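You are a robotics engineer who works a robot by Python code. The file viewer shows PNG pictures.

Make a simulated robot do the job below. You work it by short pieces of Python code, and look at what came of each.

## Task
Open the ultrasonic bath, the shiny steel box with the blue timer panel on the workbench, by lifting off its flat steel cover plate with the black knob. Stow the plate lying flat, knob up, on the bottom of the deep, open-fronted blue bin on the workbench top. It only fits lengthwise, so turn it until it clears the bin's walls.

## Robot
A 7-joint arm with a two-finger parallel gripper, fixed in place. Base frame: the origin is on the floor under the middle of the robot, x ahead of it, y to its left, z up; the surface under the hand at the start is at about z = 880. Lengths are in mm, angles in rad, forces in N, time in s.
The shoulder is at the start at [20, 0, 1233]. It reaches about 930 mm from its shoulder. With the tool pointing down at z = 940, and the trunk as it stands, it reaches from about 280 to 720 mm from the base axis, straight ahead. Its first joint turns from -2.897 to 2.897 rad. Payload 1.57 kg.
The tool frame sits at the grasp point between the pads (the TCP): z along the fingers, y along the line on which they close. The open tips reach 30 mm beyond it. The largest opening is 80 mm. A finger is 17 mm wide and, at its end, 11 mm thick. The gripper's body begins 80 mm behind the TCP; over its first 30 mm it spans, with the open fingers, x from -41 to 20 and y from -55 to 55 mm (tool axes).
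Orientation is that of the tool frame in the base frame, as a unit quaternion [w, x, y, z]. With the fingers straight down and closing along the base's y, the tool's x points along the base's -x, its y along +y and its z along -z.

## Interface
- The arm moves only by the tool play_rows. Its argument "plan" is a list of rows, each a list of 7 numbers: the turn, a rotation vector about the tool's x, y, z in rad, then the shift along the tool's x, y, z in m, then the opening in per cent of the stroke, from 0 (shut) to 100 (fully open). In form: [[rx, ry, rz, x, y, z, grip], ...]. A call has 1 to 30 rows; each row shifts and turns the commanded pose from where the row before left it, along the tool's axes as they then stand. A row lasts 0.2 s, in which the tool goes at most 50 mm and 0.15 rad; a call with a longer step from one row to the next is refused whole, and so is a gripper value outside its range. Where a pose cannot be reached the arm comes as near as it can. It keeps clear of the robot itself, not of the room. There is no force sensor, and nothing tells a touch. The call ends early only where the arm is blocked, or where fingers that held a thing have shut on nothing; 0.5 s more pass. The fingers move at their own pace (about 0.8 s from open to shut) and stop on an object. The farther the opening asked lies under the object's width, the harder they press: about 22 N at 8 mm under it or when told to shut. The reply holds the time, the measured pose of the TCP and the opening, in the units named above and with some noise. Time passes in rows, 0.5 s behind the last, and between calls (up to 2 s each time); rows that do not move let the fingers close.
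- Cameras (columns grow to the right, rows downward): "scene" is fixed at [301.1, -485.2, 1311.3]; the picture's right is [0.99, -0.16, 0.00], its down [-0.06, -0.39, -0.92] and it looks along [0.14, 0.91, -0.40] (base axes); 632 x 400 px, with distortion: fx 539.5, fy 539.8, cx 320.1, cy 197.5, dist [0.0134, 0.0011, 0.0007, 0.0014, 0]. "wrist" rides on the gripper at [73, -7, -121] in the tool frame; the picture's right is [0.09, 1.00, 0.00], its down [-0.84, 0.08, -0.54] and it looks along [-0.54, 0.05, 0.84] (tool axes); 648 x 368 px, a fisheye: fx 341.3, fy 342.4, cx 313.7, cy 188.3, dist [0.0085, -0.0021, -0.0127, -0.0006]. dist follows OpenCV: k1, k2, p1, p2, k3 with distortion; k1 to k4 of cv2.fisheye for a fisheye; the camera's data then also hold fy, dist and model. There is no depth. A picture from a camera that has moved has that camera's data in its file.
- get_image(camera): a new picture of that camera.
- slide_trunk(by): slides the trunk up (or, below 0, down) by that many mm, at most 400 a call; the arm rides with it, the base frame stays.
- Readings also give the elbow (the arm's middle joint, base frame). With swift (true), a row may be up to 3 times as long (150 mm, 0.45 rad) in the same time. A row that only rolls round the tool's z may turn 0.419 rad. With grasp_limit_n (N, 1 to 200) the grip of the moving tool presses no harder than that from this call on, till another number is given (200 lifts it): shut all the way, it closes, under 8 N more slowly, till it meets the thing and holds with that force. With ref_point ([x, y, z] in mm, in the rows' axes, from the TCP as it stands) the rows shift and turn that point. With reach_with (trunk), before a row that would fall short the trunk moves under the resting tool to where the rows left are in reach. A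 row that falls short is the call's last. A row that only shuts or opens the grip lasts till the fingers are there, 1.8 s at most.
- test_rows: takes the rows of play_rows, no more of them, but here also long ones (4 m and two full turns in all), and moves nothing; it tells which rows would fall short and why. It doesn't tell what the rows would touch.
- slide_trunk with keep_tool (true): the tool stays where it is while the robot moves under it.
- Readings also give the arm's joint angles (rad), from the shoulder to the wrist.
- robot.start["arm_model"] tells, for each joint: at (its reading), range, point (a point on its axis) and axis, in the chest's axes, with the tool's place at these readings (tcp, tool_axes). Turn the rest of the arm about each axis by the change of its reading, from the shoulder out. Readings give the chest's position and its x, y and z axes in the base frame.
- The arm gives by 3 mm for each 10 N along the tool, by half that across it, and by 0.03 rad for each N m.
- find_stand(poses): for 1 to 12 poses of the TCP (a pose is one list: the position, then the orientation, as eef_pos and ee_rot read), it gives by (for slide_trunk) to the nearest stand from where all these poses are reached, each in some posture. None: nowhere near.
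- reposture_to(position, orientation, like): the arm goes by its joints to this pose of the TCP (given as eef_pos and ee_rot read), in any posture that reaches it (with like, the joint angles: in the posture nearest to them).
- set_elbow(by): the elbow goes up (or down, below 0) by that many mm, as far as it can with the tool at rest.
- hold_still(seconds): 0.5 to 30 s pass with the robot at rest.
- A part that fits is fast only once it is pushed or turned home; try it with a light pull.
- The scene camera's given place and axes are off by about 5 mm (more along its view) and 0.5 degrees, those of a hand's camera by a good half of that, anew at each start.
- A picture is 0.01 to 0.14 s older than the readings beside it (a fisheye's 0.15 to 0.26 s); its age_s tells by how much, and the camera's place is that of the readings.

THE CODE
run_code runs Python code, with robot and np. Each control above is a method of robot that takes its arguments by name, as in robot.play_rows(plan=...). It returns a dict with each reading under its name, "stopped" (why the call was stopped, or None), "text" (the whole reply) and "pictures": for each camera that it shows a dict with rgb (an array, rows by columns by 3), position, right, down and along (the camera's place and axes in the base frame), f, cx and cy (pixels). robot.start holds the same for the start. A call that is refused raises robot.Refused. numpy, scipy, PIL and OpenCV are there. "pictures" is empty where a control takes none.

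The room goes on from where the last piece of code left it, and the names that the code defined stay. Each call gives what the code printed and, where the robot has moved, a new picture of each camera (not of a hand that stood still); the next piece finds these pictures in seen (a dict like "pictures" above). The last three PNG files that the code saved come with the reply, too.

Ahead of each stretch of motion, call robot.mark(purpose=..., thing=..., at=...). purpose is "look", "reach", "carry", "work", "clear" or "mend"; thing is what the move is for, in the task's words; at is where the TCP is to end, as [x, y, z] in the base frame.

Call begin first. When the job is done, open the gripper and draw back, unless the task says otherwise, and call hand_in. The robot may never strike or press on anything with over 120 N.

Request:
begin()

```text
The code runs in /workdir/runs/start0.
clock: 0.0
eef_pos: [489.2, 7.2, 1147.6]
ee_rot: [0.0, 0.0, 1.0, -0.001]
gripper_width: 79.9
joint angles: [0.021, 0.417, 0.047, 1.794, -0.024, 0.93, 0.037]
elbow: [198.2, -1.7, 1552.1]
trunk travel left (down, up): [-413.0, 67.0]
chest position: [-0.5, -0.0, 1233.2]
chest axes: [[1.0, 0.0, 0.0], [0.0, 1.0, 0.0], [0.0, 0.0, 1.0]]
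at 0 s; pictures: scene, wrist
```

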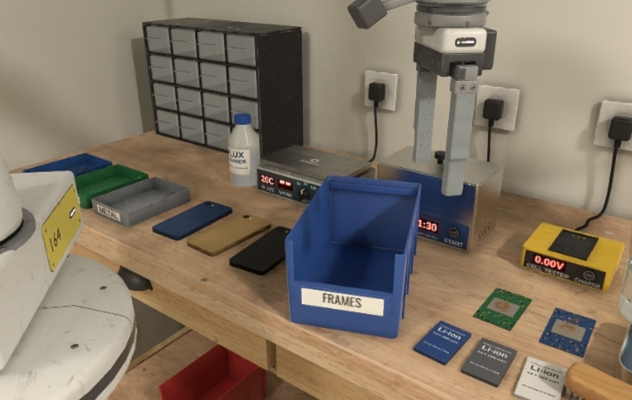

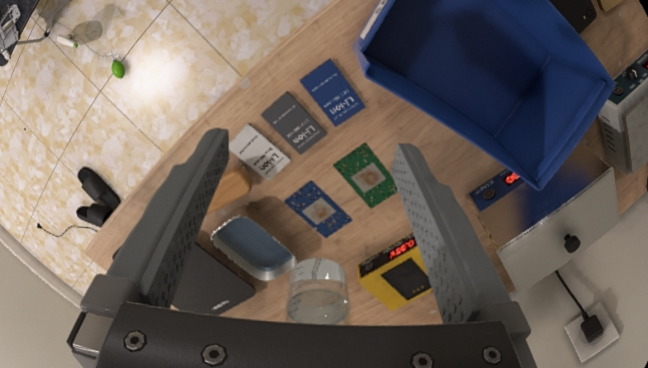

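```python
import cv2, json
from PIL import Image
s=robot.start
print({k:v for k,v in s.items() if k not in('pictures',)})
for c,p in s['pictures'].items():
    print(c,{k:v for k,v in p.items() if k!='rgb'})
    im=Image.fromarray(p['rgb']); im.resize((im.width*3,im.height*3),Image.LANCZOS).save(f'{c}0.png')
P0=s['pictures']
```

```text
{'stopped': None, 'text': 'clock: 0.0\neef_pos: [489.2, 7.2, 1147.6]\nee_rot: [0.0, 0.0, 1.0, -0.001]\ngripper_width: 79.9\njoint angles: [0.021, 0.417, 0.047, 1.794, -0.024, 0.93, 0.037]\nelbow: [198.2, -1.7, 1552.1]\ntrunk travel left (down, up): [-413.0, 67.0]\nchest position: [-0.5, -0.0, 1233.2]\nchest axes: [[1.0, 0.0, 0.0], [0.0, 1.0, 0.0], [0.0, 0.0, 1.0]]', 'clock': 0.0, 'eef_pos': [489.2, 7.2, 1147.6], 'ee_rot': [0.0, 0.0, 1.0, -0.001], 'gripper_width': 79.9, 'joint angles': [0.021, 0.417, 0.047, 1.794, -0.024, 0.93, 0.037], 'elbow': [198.2, -1.7, 1552.1], 'trunk travel left (down, up)': [-413.0, 67.0], 'chest position': [-0.5, -0.0, 1233.2], 'chest axes': [[1.0, 0.0, 0.0], [0.0, 1.0, 0.0], [0.0, 0.0, 1.0]], 'arm_model': {'at': [0.02042, 0.41748, 0.04747, 1.79455, -0.02409, 0.93009, 0.03735], 'range': [[-2.86234, 2.86234], [-1.46608, 2.05949], [-2.56563, 2.56563], [0.03491, 2.56563], [-2.86234, 2.86234], [-2.00713, 2.00713], [-3.00197, 3.00197]], 'point': [[20.0, 0.0, -140.0], [20.0, 0.0, 0.0], [63.8, -0.9, 98.7], [197.2, -2.0, 315.2], [304.8, 1.2, 277.6], [490.0, 8.1, 139.4], [490.0, 8.1, 69.4]], 'axis': [[0.0, 0.0, -1.0], [0.0205, 0.9998, 0.0], [0.4054, -0.0083, 0.9141], [-0.0229, 0.9996, 0.0192], [0.8011, 0.0298, -0.5978], [-0.0373, 0.9993, -0.0001], [0.0001, -0.0001, -1.0]], 'slides': [False, False, False, False, False, False, False], 'tcp': [490.1, 8.0, -85.6], 'tool_axes': [[-1.0, 0.0001, -0.0001], [0.0001, 1.0, -0.0001],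 [0.0001, -0.0001, -1.0]]}}
scene {'position': array([ 301.1, -485.2, 1311.3]), 'right': array([ 0.9874, -0.1582,  0.    ]), 'down': array([-0.0633, -0.3949, -0.9165]), 'along': array([ 0.145,  0.905, -0.4  ]), 'f': 539.5, 'cx': 320.1, 'cy': 197.5, 'fy': 539.8, 'dist': array([0.0134, 0.0011, 0.0007, 0.0014, 0.    ]), 'model': 'radial', 'age_s': 0.074}
wrist {'position': array([ 418.1,    1.9, 1268.8]), 'right': array([-9.140e-02,  9.959e-01, -1.000e-04]), 'down': array([0.8371, 0.0769, 0.5418]), 'along': array([ 0.5395,  0.0495, -0.8405]), 'f': 341.3, 'cx': 313.7, 'cy': 188.3, 'fy': 342.4, 'dist': array([ 0.0085, -0.0021, -0.0127, -0.0006]), 'model': 'fisheye', 'age_s': 0.198}
at 0 s; pictures: scene0.png, wrist0.png
```

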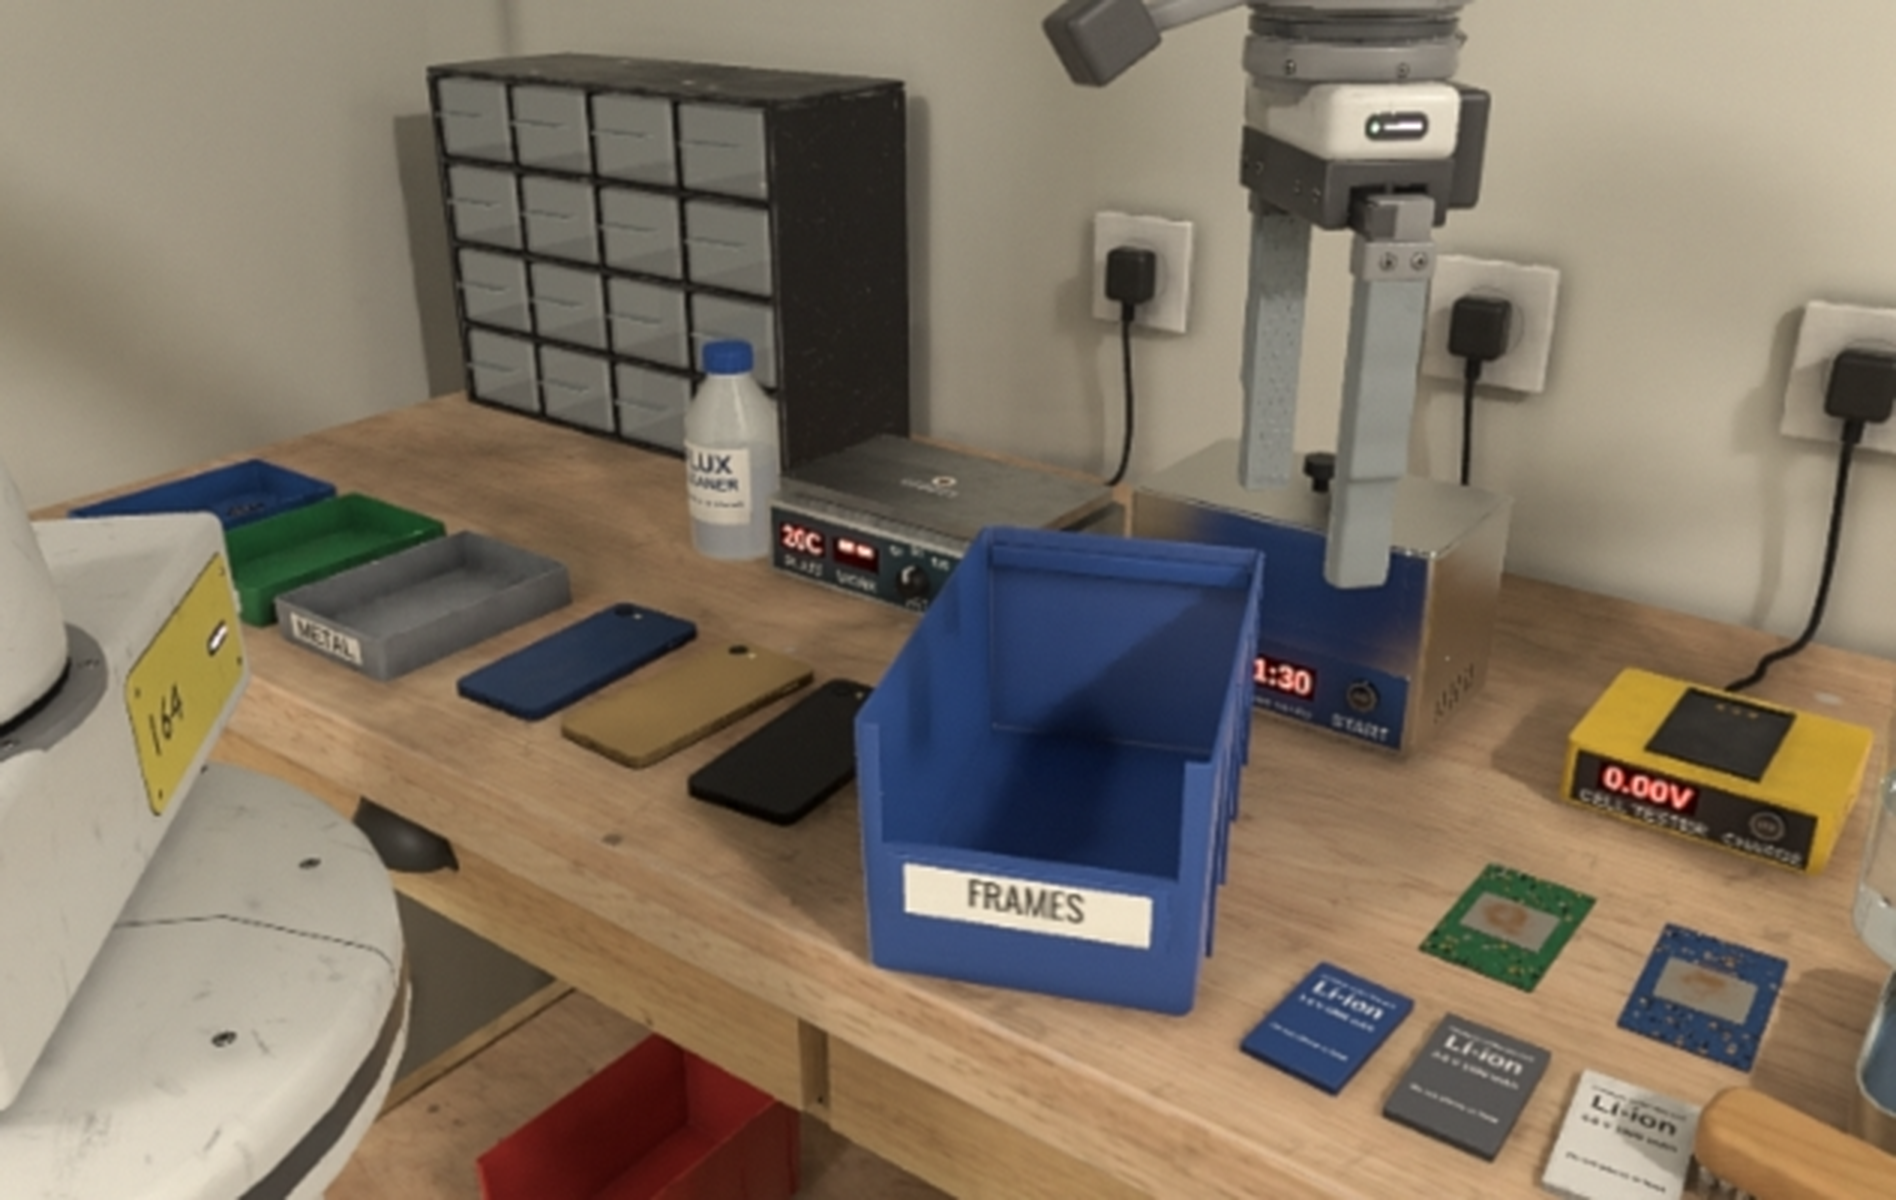

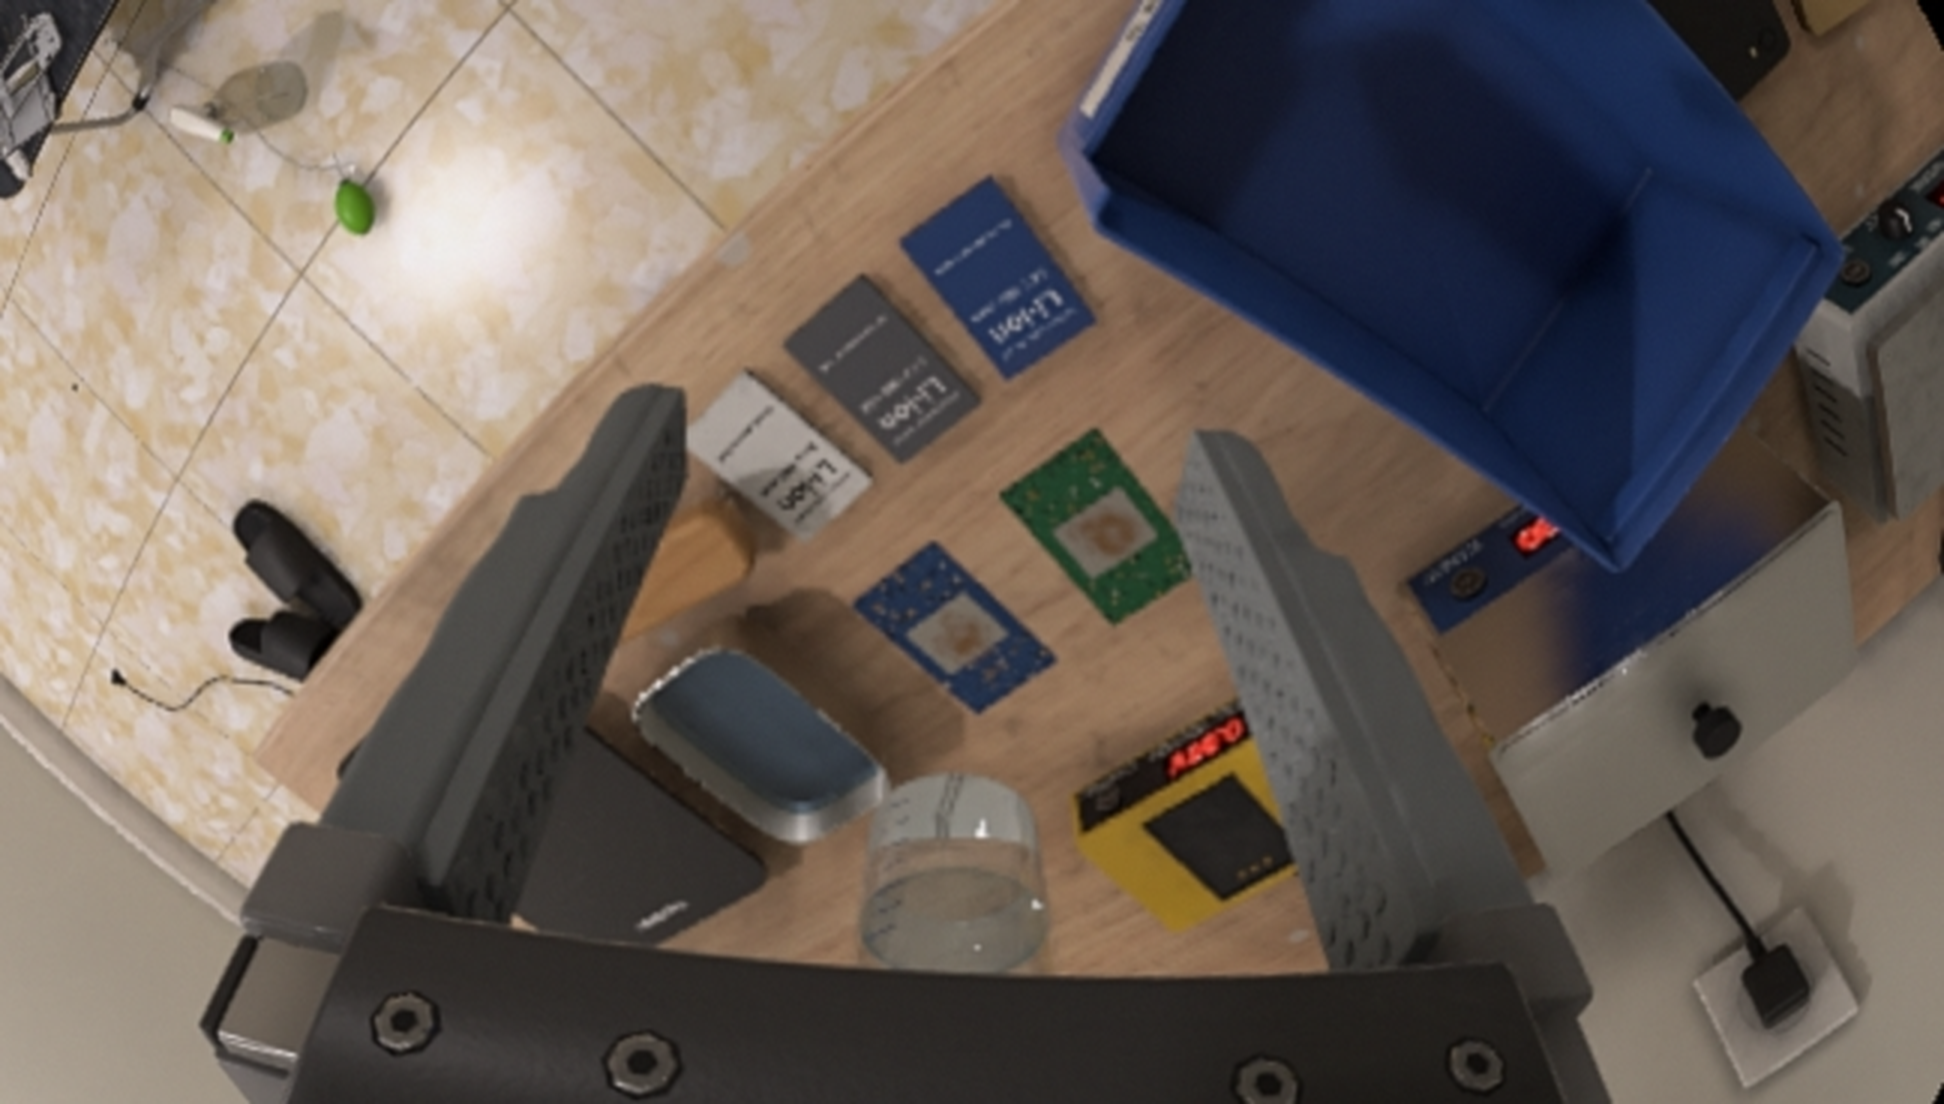

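```python
from scipy.spatial.transform import Rotation as Rot
from PIL import ImageDraw
def avg(cam,n=6):
    ps=[robot.get_image(camera=cam) for _ in range(n)]
    ps=[p['pictures'][cam] for p in ps]
    p=dict(ps[-1]); p['rgb']=np.mean([q['rgb'].astype(float) for q in ps],0).round().astype(np.uint8)
    for k in('position','right','down','along'): p[k]=np.mean([q[k] for q in ps],0)
    return p
def KD(p):
    return np.array([[p['f'],0,p['cx']],[0,p['fy'],p['cy']],[0,0,1.]]),np.array(p['dist'],float)
def RM(p):
    R=np.array([p['right'],p['down'],p['along']],float)
    u,_,v=np.linalg.svd(R); return u@v
def ray(p,uv):
    K,D=KD(p); a=np.array(uv,float).reshape(-1,1,2)
    n=(cv2.fisheye.undistortPoints(a,K,D) if p['model']=='fisheye' else cv2.undistortPoints(a,K,D)).reshape(2)
    d=RM(p).T@np.array([n[0],n[1],1]); return np.array(p['position'],float),d/np.linalg.norm(d)
def proj(p,X):
    K,D=KD(p); X=np.array(X,float).reshape(-1,3)
    c=((X-p['position'])@RM(p).T).reshape(-1,1,3)
    f=cv2.fisheye.projectPoints if p['model']=='fisheye' else cv2.projectPoints
    return f(c,np.zeros(3),np.zeros(3),K,D)[0].reshape(-1,2)
def onz(p,uv,z):
    o,d=ray(p,uv); return o+d*(z-o[2])/d[2]
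def tri(*obs):
    A=np.zeros((3,3));b=np.zeros(3);rs=[ray(p,uv) for p,uv in obs]
    for o,d in rs:
        M=np.eye(3)-np.outer(d,d);A+=M;b+=M@o
    X=np.linalg.solve(A,b)
    return X,[round(float(np.linalg.norm(np.cross(X-o,d))),1) for o,d in rs]
def crop(p,box,k,name,gamma=1.0,pts=None,lines=None,step=10):
    x0,y0,x1,y1=box
    a=(255*(p['rgb'][y0:y1,x0:x1]/255.)**gamma).astype(np.uint8)
    im=Image.fromarray(a).resize(((x1-x0)*k,(y1-y0)*k),Image.BICUBIC)
    d=ImageDraw.Draw(im)
    T=lambda u,v:((u-x0+.5)*k,(v-y0+.5)*k)
    for u in range(-(-x0//step)*step,x1,step):
        x,_=T(u,0); d.line([(x,0),(x,8)],fill='yellow'); d.text((x-8,10),str(u),fill='yellow')
    for v in range(-(-y0//step)*step,y1,step):
        _,y=T(0,v); d.line([(0,y),(8,y)],fill='yellow'); d.text((10,y-5),str(v),fill='yellow')
    for u in range(-(-x0//step)*step,x1,step):
        for v in range(-(-y0//step)*step,y1,step):
            x,y=T(u,v); d.point([(x,y),(x+1,y),(x,y+1),(x+1,y+1)],fill='yellow')
    if pts is not None:
        for u,v in pts:
            x,y=T(u,v); d.ellipse([x-3,y-3,x+3,y+3],outline='red')
    if lines is not None:
        for L in lines:
            d.line([T(u,v) for u,v in L],fill=(0,255,0),width=1)
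    im.save(name)
S0=avg('scene');W0=avg('wrist')
crop(S0,(365,135,515,260),10,'a.png')
crop(S0,(275,165,435,345),7,'b.png',0.7)
crop(W0,(455,140,630,305),8,'c.png',0.8)
print(W0['position'])
```

```text
[ 418.1    1.9 1268.8]
at 0 s; pictures: a.png, b.png, c.png
```

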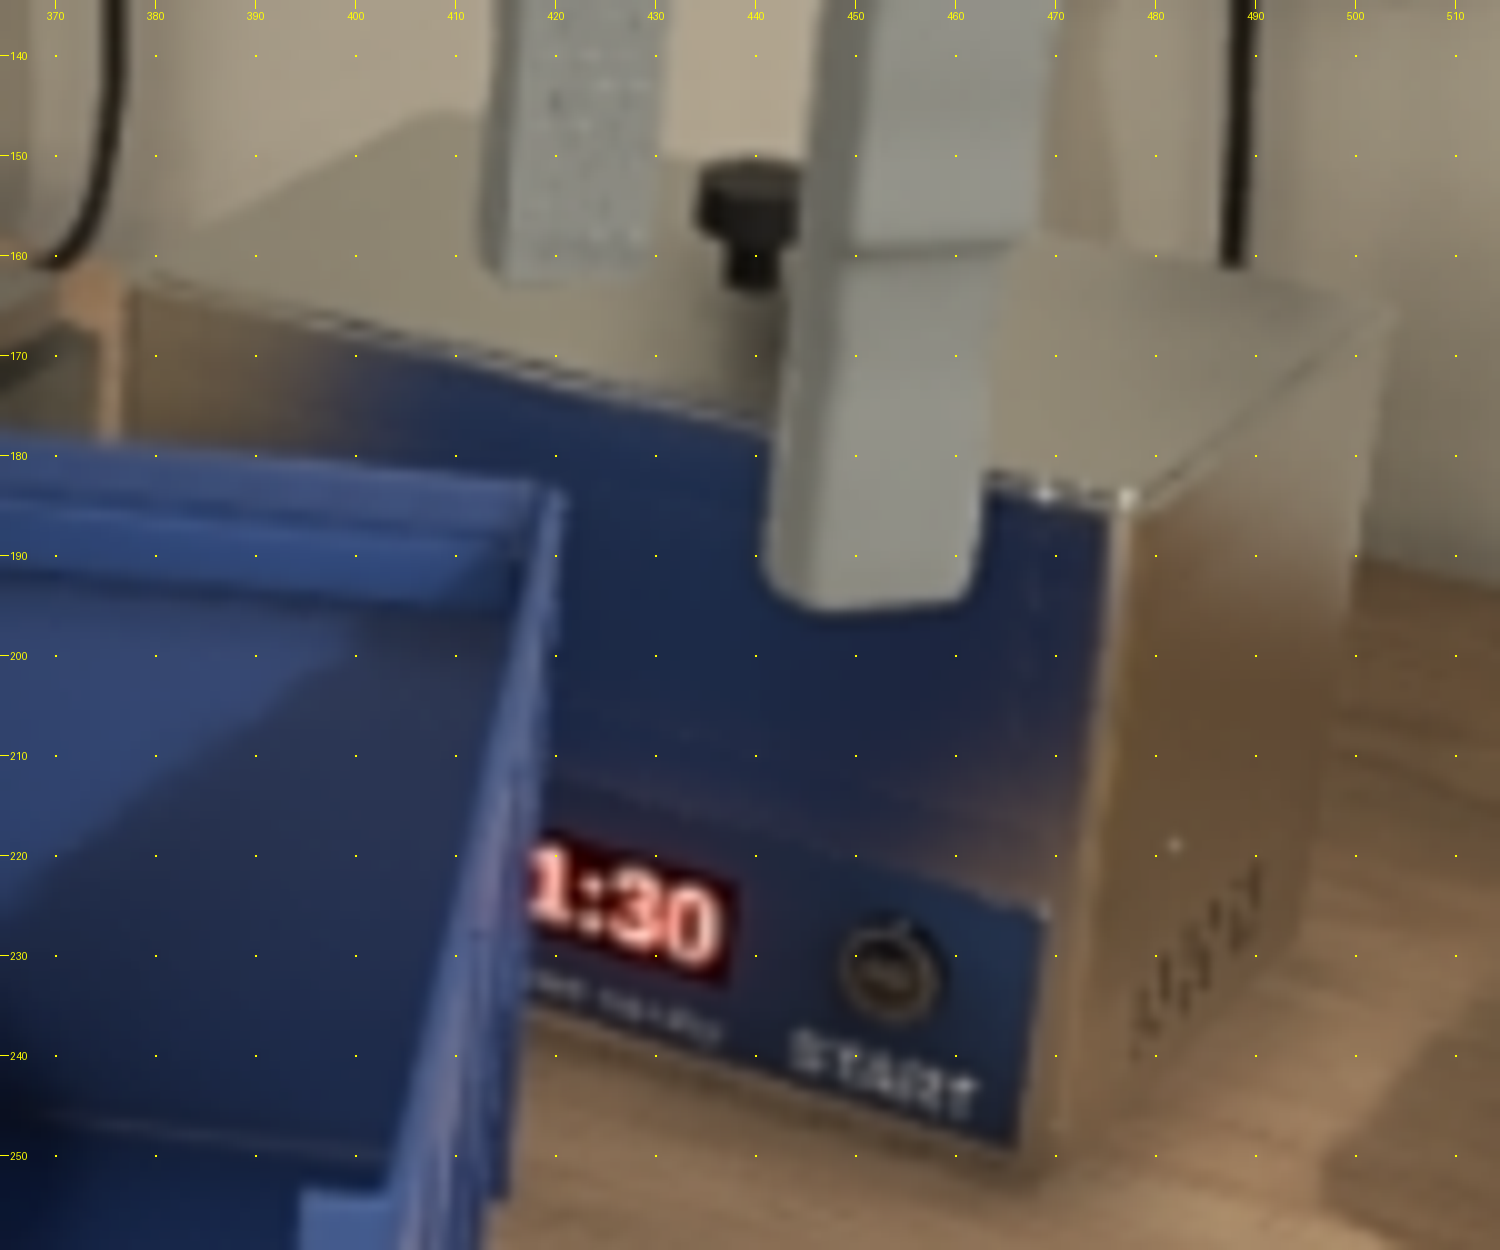

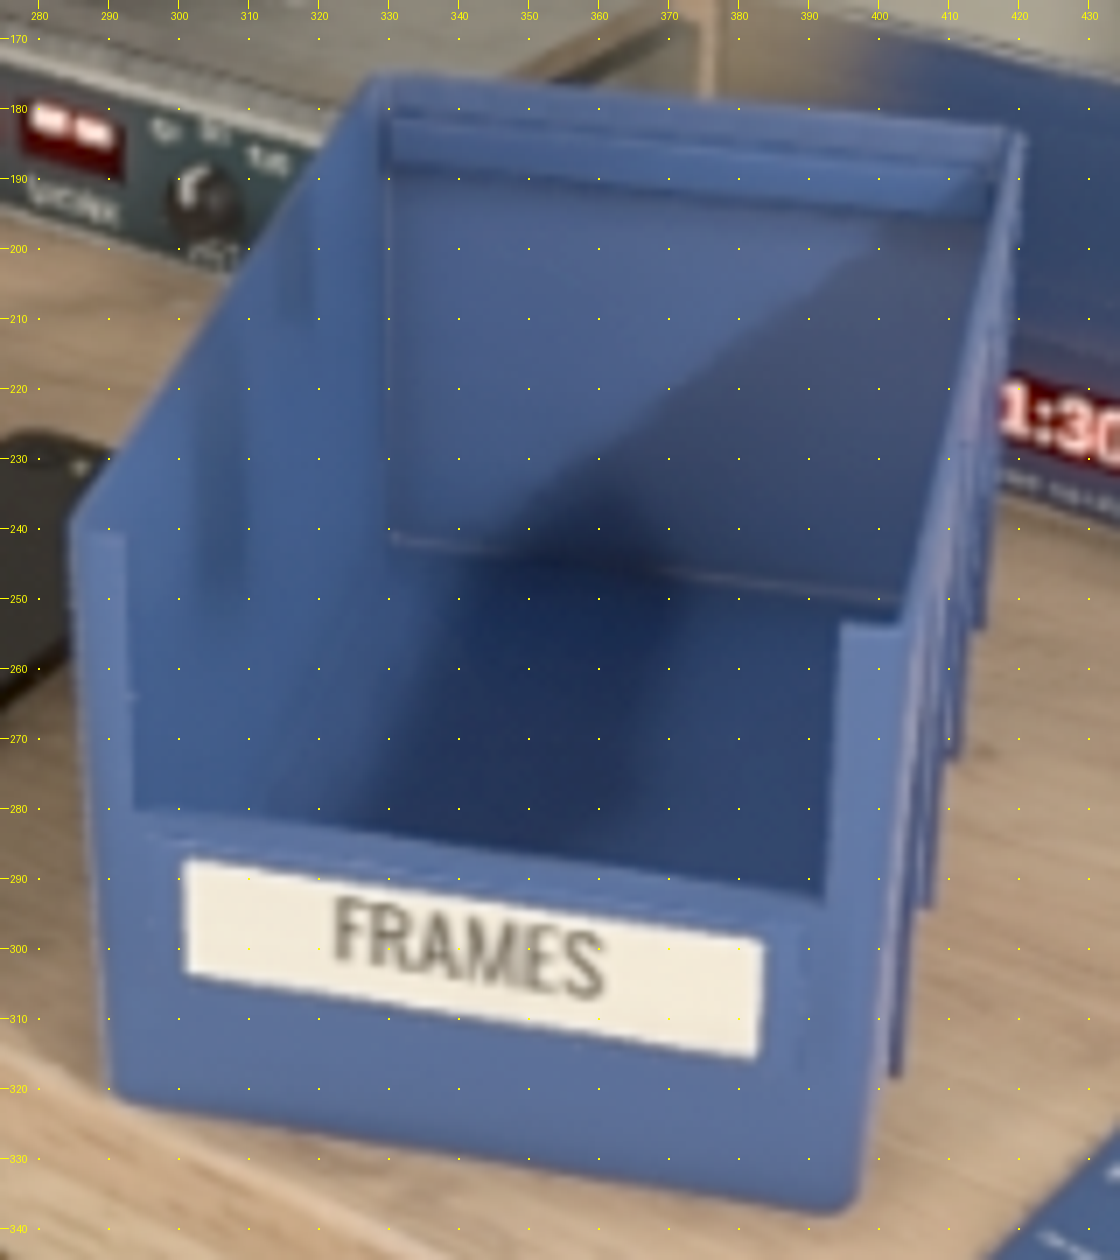

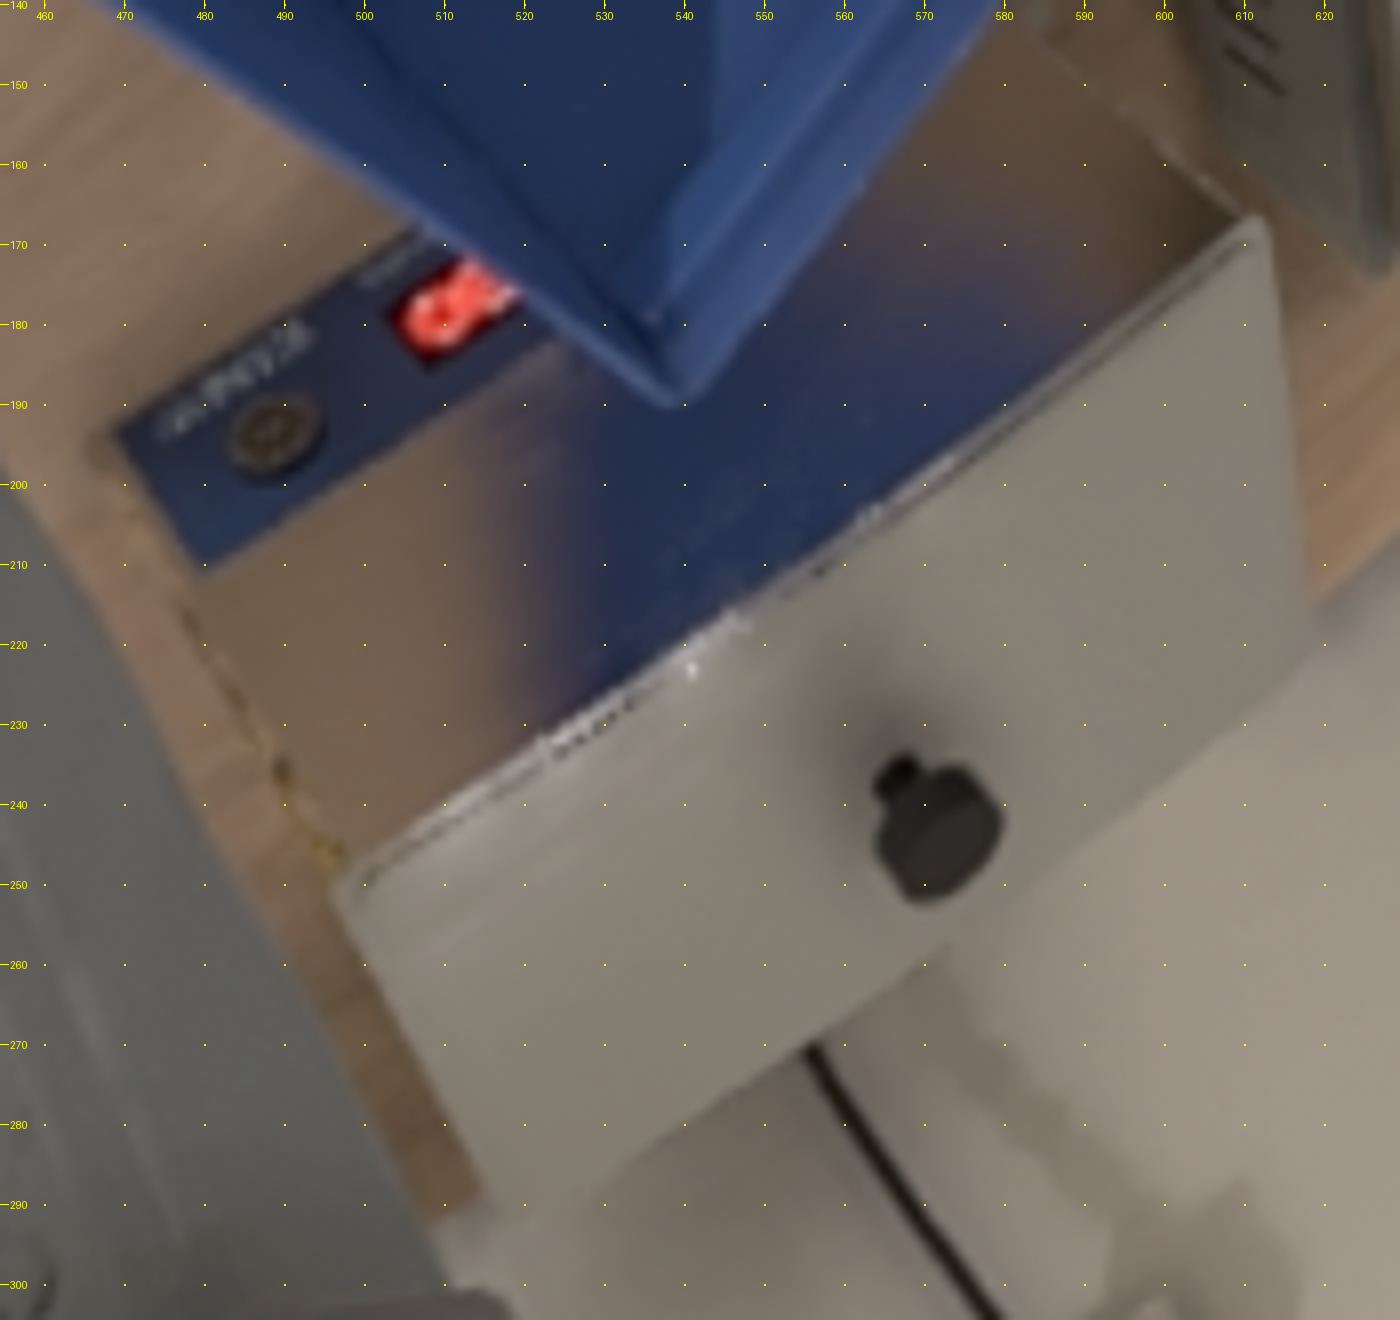

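```python
np.set_printoptions(precision=1,suppress=True)
crop(W0,(345,0,625,200),6,'a.png',0.6)
crop(W0,(225,50,410,245),6,'b.png',0.8)
crop(S0,(405,280,605,400),7,'c.png',0.8)
for n,a,b in [('knobtop',(439.7,152.2),(573.5,245.5)),('knobbase',(439.5,162.3),(566.5,236.5)),('FR',(477.5,184),(499.5,251)),('FL',(379,162),(611,168.5)),('BL',(408,145.5),(618,222)),('BR',(502,165.5),(518,294)),('panel',(466,249.5),(469,193.3)),('panel2',(469,225.5),(480,211)),('start',(453.2,231.7),(488.5,193.3)),
 ('binBR',(420,183),(538.5,190)),('binBL',(327.5,175),(614,84)),('binFR',(403,254),(367,77))]:
    print(n,*tri((S0,a),(W0,b)))
```

```text
knobtop [ 653.4  382.3 1000. ] [2.1, 2.1]
knobbase [653.4 380.3 981.4] [2.8, 2.8]
FR [674.6 264.6 985.3] [1.2, 1.2]
FL [542.4 397.9 983.3] [6.7, 6.7]
BL [632.6 505.7 973.4] [5.3, 5.3]
BR [758.9 345.2 984.9] [2.3, 2.3]
panel [664.9 259.9 869.4] [2.6, 2.6]
panel2 [665.3 260.3 913.8] [2.5, 2.5]
start [645.5 274.6 896.8] [2.7, 2.7]
binBR [580.8 276.8 987.8] [3.4, 3.4]
binBL [437.  324.4 995.1] [6.2, 6.2]
binFR [484.4  51.3 994.3] [1.9, 1.9]
at 0 s; pictures: a.png, b.png, c.png
```

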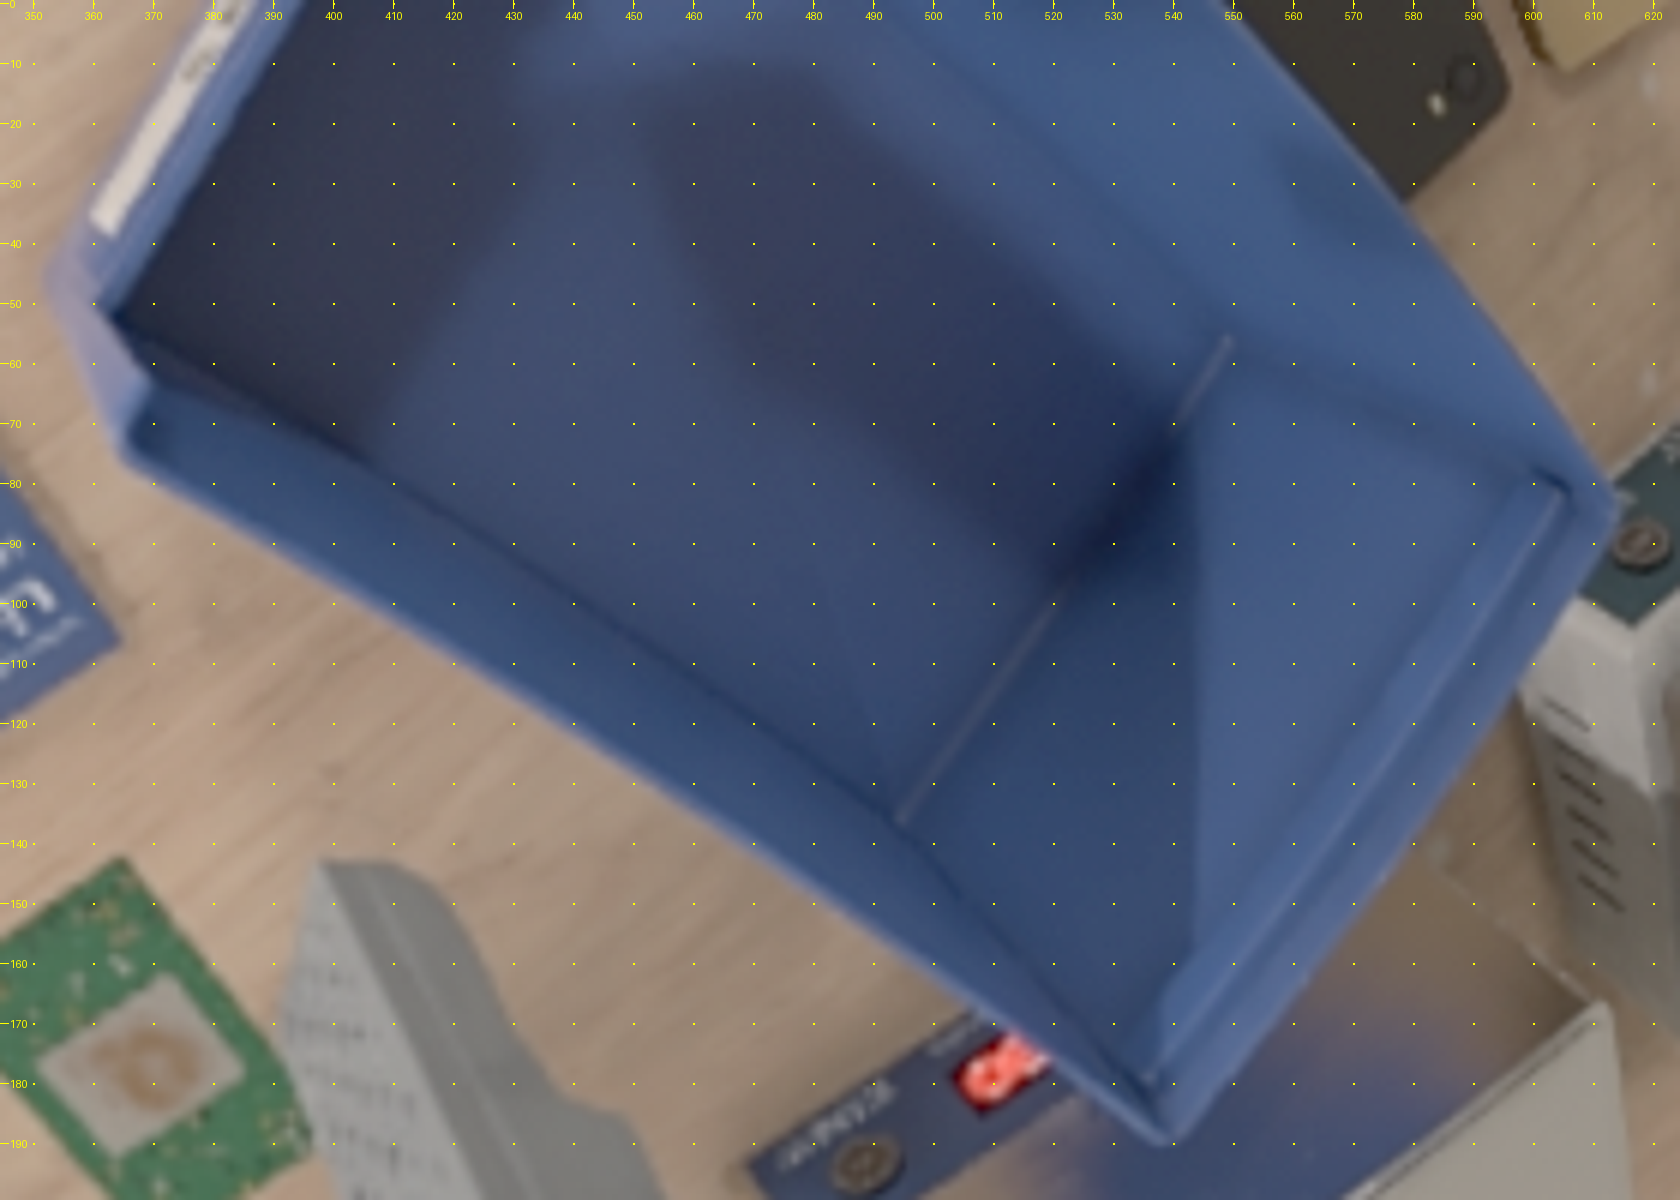

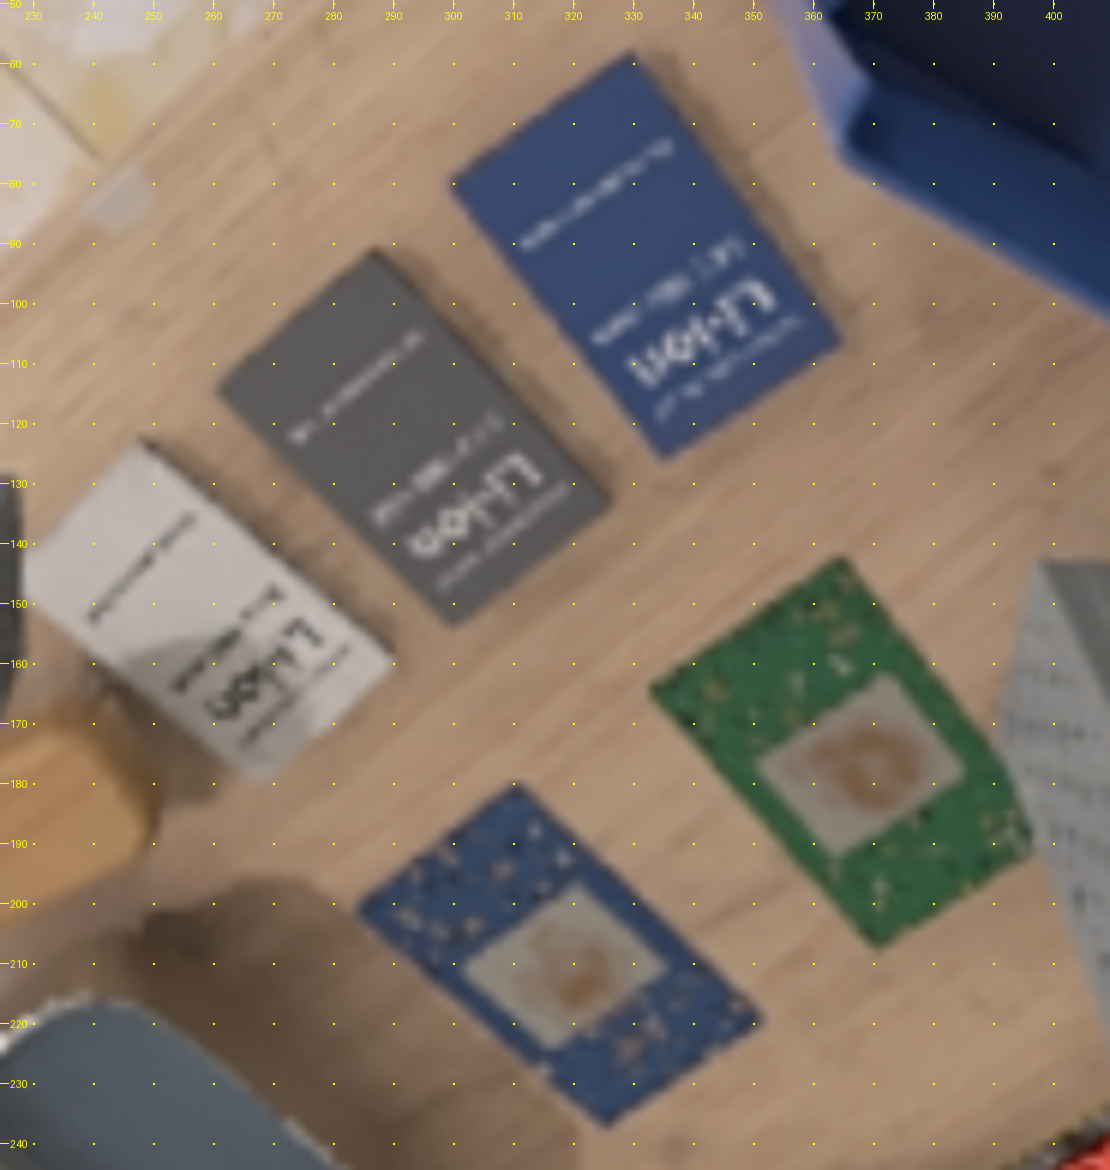

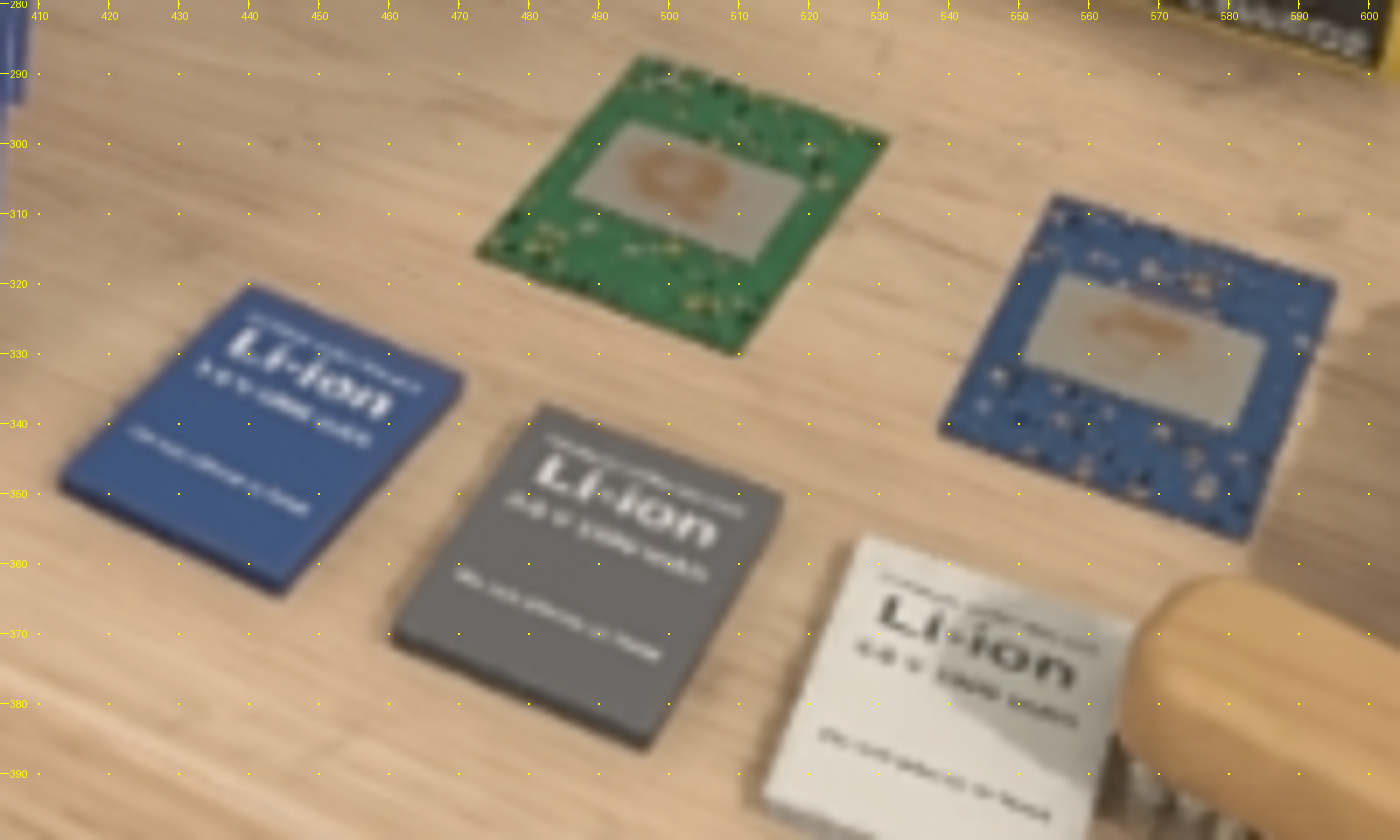

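```python
pairs=[((440.5,319.7),(365,106.5)),((471,333),(335,126.5)),((444.5,362.5),(299,79.5)),((412.7,348),(330,57.5)),
((482,337),(326.7,133)),((516.5,350.3),(300,154.3)),((497,384.3),(260.3,114)),((460.3,369),(286.7,90.7)),
((527.7,355.7),(290.3,159.7)),((513,392.7),(247.7,122.5)),
((531.7,299),(370.7,208.3)),((510,330.3),(332.3,164)),((472,315.7),(364.7,141.7)),
((555,307),(352,219.5)),((595.7,320),(325.5,237.7)),((582.7,357),(283.5,201)),((538.3,341.3),(310.5,179.5)),
((330.5,241.3),(549.3,56)),((394.5,253.3),(370,63)),((392.5,293.5),(362,52))]
for a,b in pairs: print(*tri((S0,a),(W0,b)))
def Rdown(yaw):
    return Rot.from_euler('z',yaw,degrees=True)*Rot.from_matrix(np.diag([-1.,1,-1]))
def q_of(R):
    x,y,z,w=R.as_quat(); return [float(w),float(x),float(y),float(z)]
def R_of(q): return Rot.from_quat([q[1],q[2],q[3],q[0]])
poses=[[653,381,1012]+q_of(Rdown(45)),[653,381,1100]+q_of(Rdown(45)),[463,192,1100]+q_of(Rdown(-23)),[463,192,912]+q_of(Rdown(-23))]
print(robot.find_stand(poses=poses))
def rel(p0,R0,p1,R1,g):
    return list(map(float,np.r_[(R0.inv()*R1).as_rotvec(),R0.inv().apply(np.array(p1,float)-p0)/1000,g]))
p0=np.array(s['eef_pos']);R0=R_of(s['ee_rot'])
seq=[([653,381,1100],45),([653,381,1012],45),([653,381,1080],45),([463,192,1080],-23),([463,192,912],-23)]
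rows=[];p,R=p0,R0
for a,y in seq:
    rows.append(rel(p,R,a,Rdown(y),60));p,R=np.array(a,float),Rdown(y)
print(robot.test_rows(plan=rows)['text'])
```

```text
[550.4  76.1 874.6] [2.6, 2.6]
[579.5  42.8 875. ] [1.7, 1.7]
[524.   -6.4 876.6] [2.5, 2.5]
[495.3  26.7 874.9] [3.2, 3.2]
[589.8  33.5 874.6] [2.0, 2.0]
[621.3   2.5 875.2] [0.8, 0.8]
[569.6 -50.3 877.2] [1.4, 1.4]
[538.5 -19.8 876.6] [2.1, 2.1]
[629.6  -9.5 875.9] [0.5, 0.5]
[581.1 -65.6 877.9] [0.9, 0.9]
[703.4 112.1 867.3] [0.5, 0.5]
[635.3  46.4 869.9] [1.5, 1.5]
[599.3  84.4 869.5] [2.1, 2.1]
[724.7  87.4 868.7] [0.0, 0.0]
[762.9  52.  868.7] [0.6, 0.6]
[699.  -15.6 870.5] [0.1, 0.1]
[660.6  19.6 870.6] [0.6, 0.6]
[440.4 312.4 878.4] [6.4, 6.4]
[472.9  51.5 996.2] [2.9, 2.9]
[473.9  52.6 939.5] [2.9, 2.9]
{'stopped': None, 'text': 'by: None', 'by': None, 'pictures': {}}
would fall short: row 1, 2, 3, 4 (row 1: the arm is stretched; short by 54.0 mm and 0.105 rad; another posture of the arm reaches the last pose; with reach_with the robot looks for a place from which the rows are in reach)
at 0 s; pictures: scene, wrist
```

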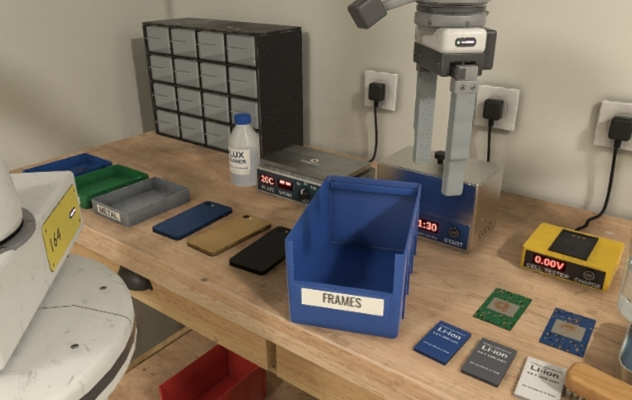

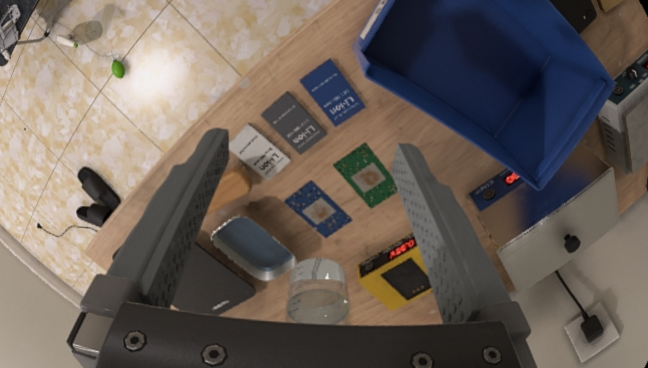

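```python
def Rt(yaw,lean):
    # tool points forward (azimuth yaw) by lean degrees
    return Rot.from_euler('z',yaw,degrees=True)*Rot.from_euler('y',-lean,degrees=True)*Rot.from_matrix(np.diag([-1.,1,-1]))
print(np.round(Rt(45,14).apply([0,0,1])*100))
for lean in(11,13,15):
    Rg=Rt(45,lean);Rb=Rt(-23,lean)
    g=np.array([653,381,996.])-Rg.apply([0,0,21]); b=np.array([460,190,892.])-Rb.apply([0,0,21])
    seq=[(g-Rg.apply([0,0,70]),Rg),(g,Rg),(g+[0,0,30],Rg),(g+[-10,-10,70],Rg),(b+[0,0,170],Rb),(b,Rb),(b+[0,0,170],Rb)]
    rows=[];p,R=p0,R0
    for a,Rn in seq:
        rows.append(rel(p,R,a,Rn,60));p,R=np.array(a,float),Rn
    print(lean,robot.test_rows(plan=rows)['text'], robot.find_stand(poses=[list(map(float,a))+q_of(R) for a,R in seq])['by'])
```

```text
[ 17.  17. -97.]
11 every row is in reach None
13 every row is in reach None
15 every row is in reach None
at 0 s; pictures: scene, wrist
```

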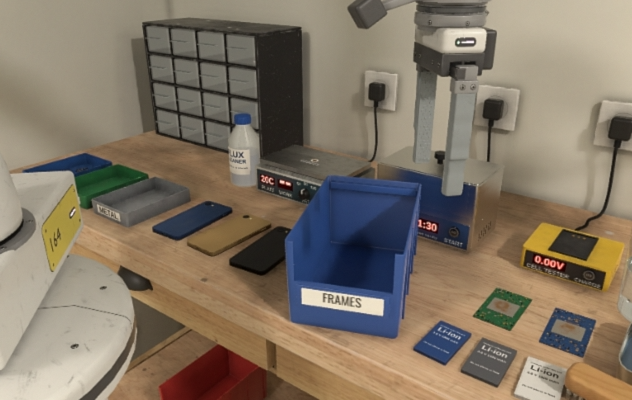

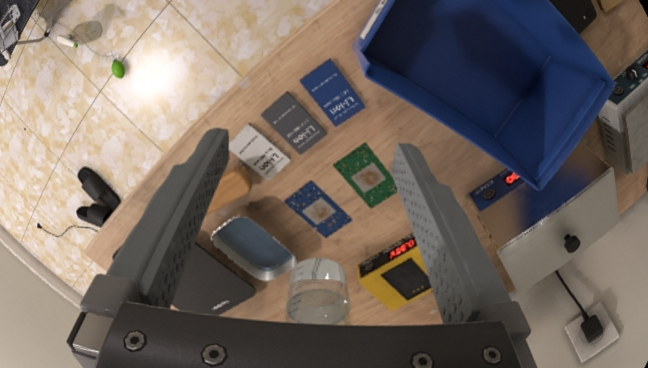

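```python
for lean in(13,15,17,19):
    Rg=Rt(45,lean);Rb=Rt(-23,lean)
    g=np.array([653,381,996.])-Rg.apply([0,0,21]); b=np.array([460,190,892.])-Rb.apply([0,0,21])
    seq=[(g-Rg.apply([0,0,70]),Rg),(g,Rg),(g+[0,0,30],Rg),(g+[-10,-10,70],Rg),(b+[0,0,170],Rb),(b,Rb)]
    print(lean,[robot.find_stand(poses=[list(map(float,a))+q_of(R)])['by'] for a,R in seq],[round(float(np.linalg.norm(a-R.apply([0,0,225])-[20,0,1233]))) for a,R in seq])
```

```text
13 [None, None, None, None, 0.0, 0.0] [674, 685, 686, 676, 448, 454]
15 [0.0, None, None, 0.0, 0.0, 0.0] [663, 677, 678, 667, 443, 450]
17 [0.0, None, None, 0.0, 0.0, 0.0] [653, 669, 670, 659, 438, 446]
19 [0.0, 0.0, 0.0, 0.0, 0.0, 0.0] [642, 661, 662, 651, 432, 441]
at 0 s; pictures: scene, wrist
```

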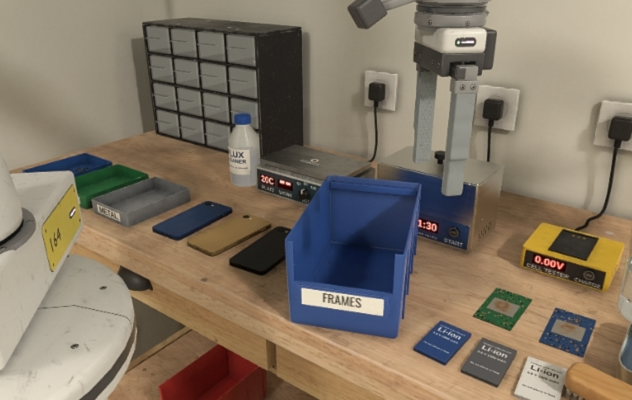

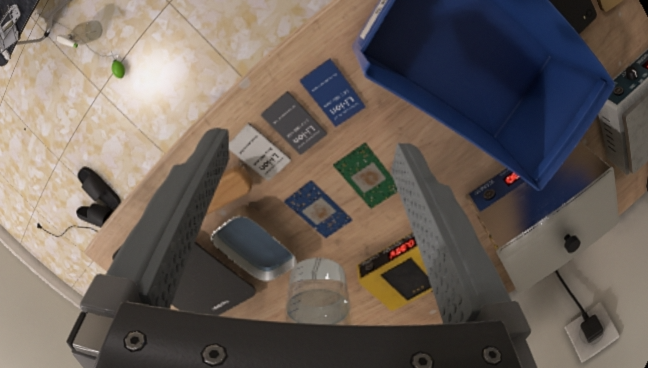

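```python
from scipy.spatial.transform import Slerp
cur=dict(p=np.array([489.6,7.5,1147.6]),R=Rt(0,0),g=100.)
def play(poses,**kw):
    rows=[];p,R=cur['p'],cur['R']
    for a,Rn,g in poses:
        rows.append(rel(p,R,a,Rn,g));p,R=np.array(a,float),Rn
    r=robot.play_rows(plan=rows,**kw)
    cur.update(p=p,R=R,g=poses[-1][2])
    print(r['text']); print('stopped',r['stopped'],'err',np.array(r['eef_pos'])-p,np.degrees((R_of(r['ee_rot'])*R.inv()).as_rotvec()))
    return r
def ease(t): return t*t*(3-2*t)
def line(p1,R1,g1,n):
    sl=Slerp([0,1],Rot.concatenate([cur['R'],R1]));p1=np.array(p1,float)
    return [(cur['p']+(p1-cur['p'])*ease(t),sl(ease(t)),cur['g']+(g1-cur['g'])*t) for t in np.arange(1,n+1)/n]
LEAN=14
Rg=Rt(45,LEAN); g=np.array([653,381,996.])-Rg.apply([0,0,21]); pre=g-Rg.apply([0,0,55])
print(g,pre)
robot.mark(purpose='reach',thing='black knob of the steel cover plate',at=[float(v) for v in g])
mid=cur['p']+(pre-cur['p'])*0.45; mid[2]=1135
Rm=Slerp([0,1],Rot.concatenate([cur['R'],Rg]))(0.45)
r=play(line(mid,Rm,100,7))
S1=avg('scene');W1=avg('wrist')
crop(W1,(0,0,648,368),3,'a.png',0.7,step=50)
crop(S1,(365,135,515,260),10,'b.png')
```

```text
[ 649.4  377.4 1016.4] [ 640.   368.  1069.7]
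clock: 1.9
eef_pos: [558.0, 170.6, 1134.4]
ee_rot: [0.049, -0.176, 0.983, 0.021]
gripper_width: 79.9
joint angles: [-0.183, 0.616, 0.164, 1.518, -0.084, 0.913, 0.009]
elbow: [248.2, 47.2, 1507.2]
joints allow a turn about the tool's z of: [3.665, -3.665]
trunk travel left (down, up): [-413.0, 67.0]
chest position: [-0.6, -0.0, 1233.2]
chest axes: [[1.0, 0.0, 0.0001], [0.0, 1.0, 0.0], [-0.0001, 0.0, 1.0]]
stopped None err [ 0.7  0.9 -0.6] [-0.1  0.3  0.1]
at 2 s; pictures: scene, wrist, a.png, b.png
```

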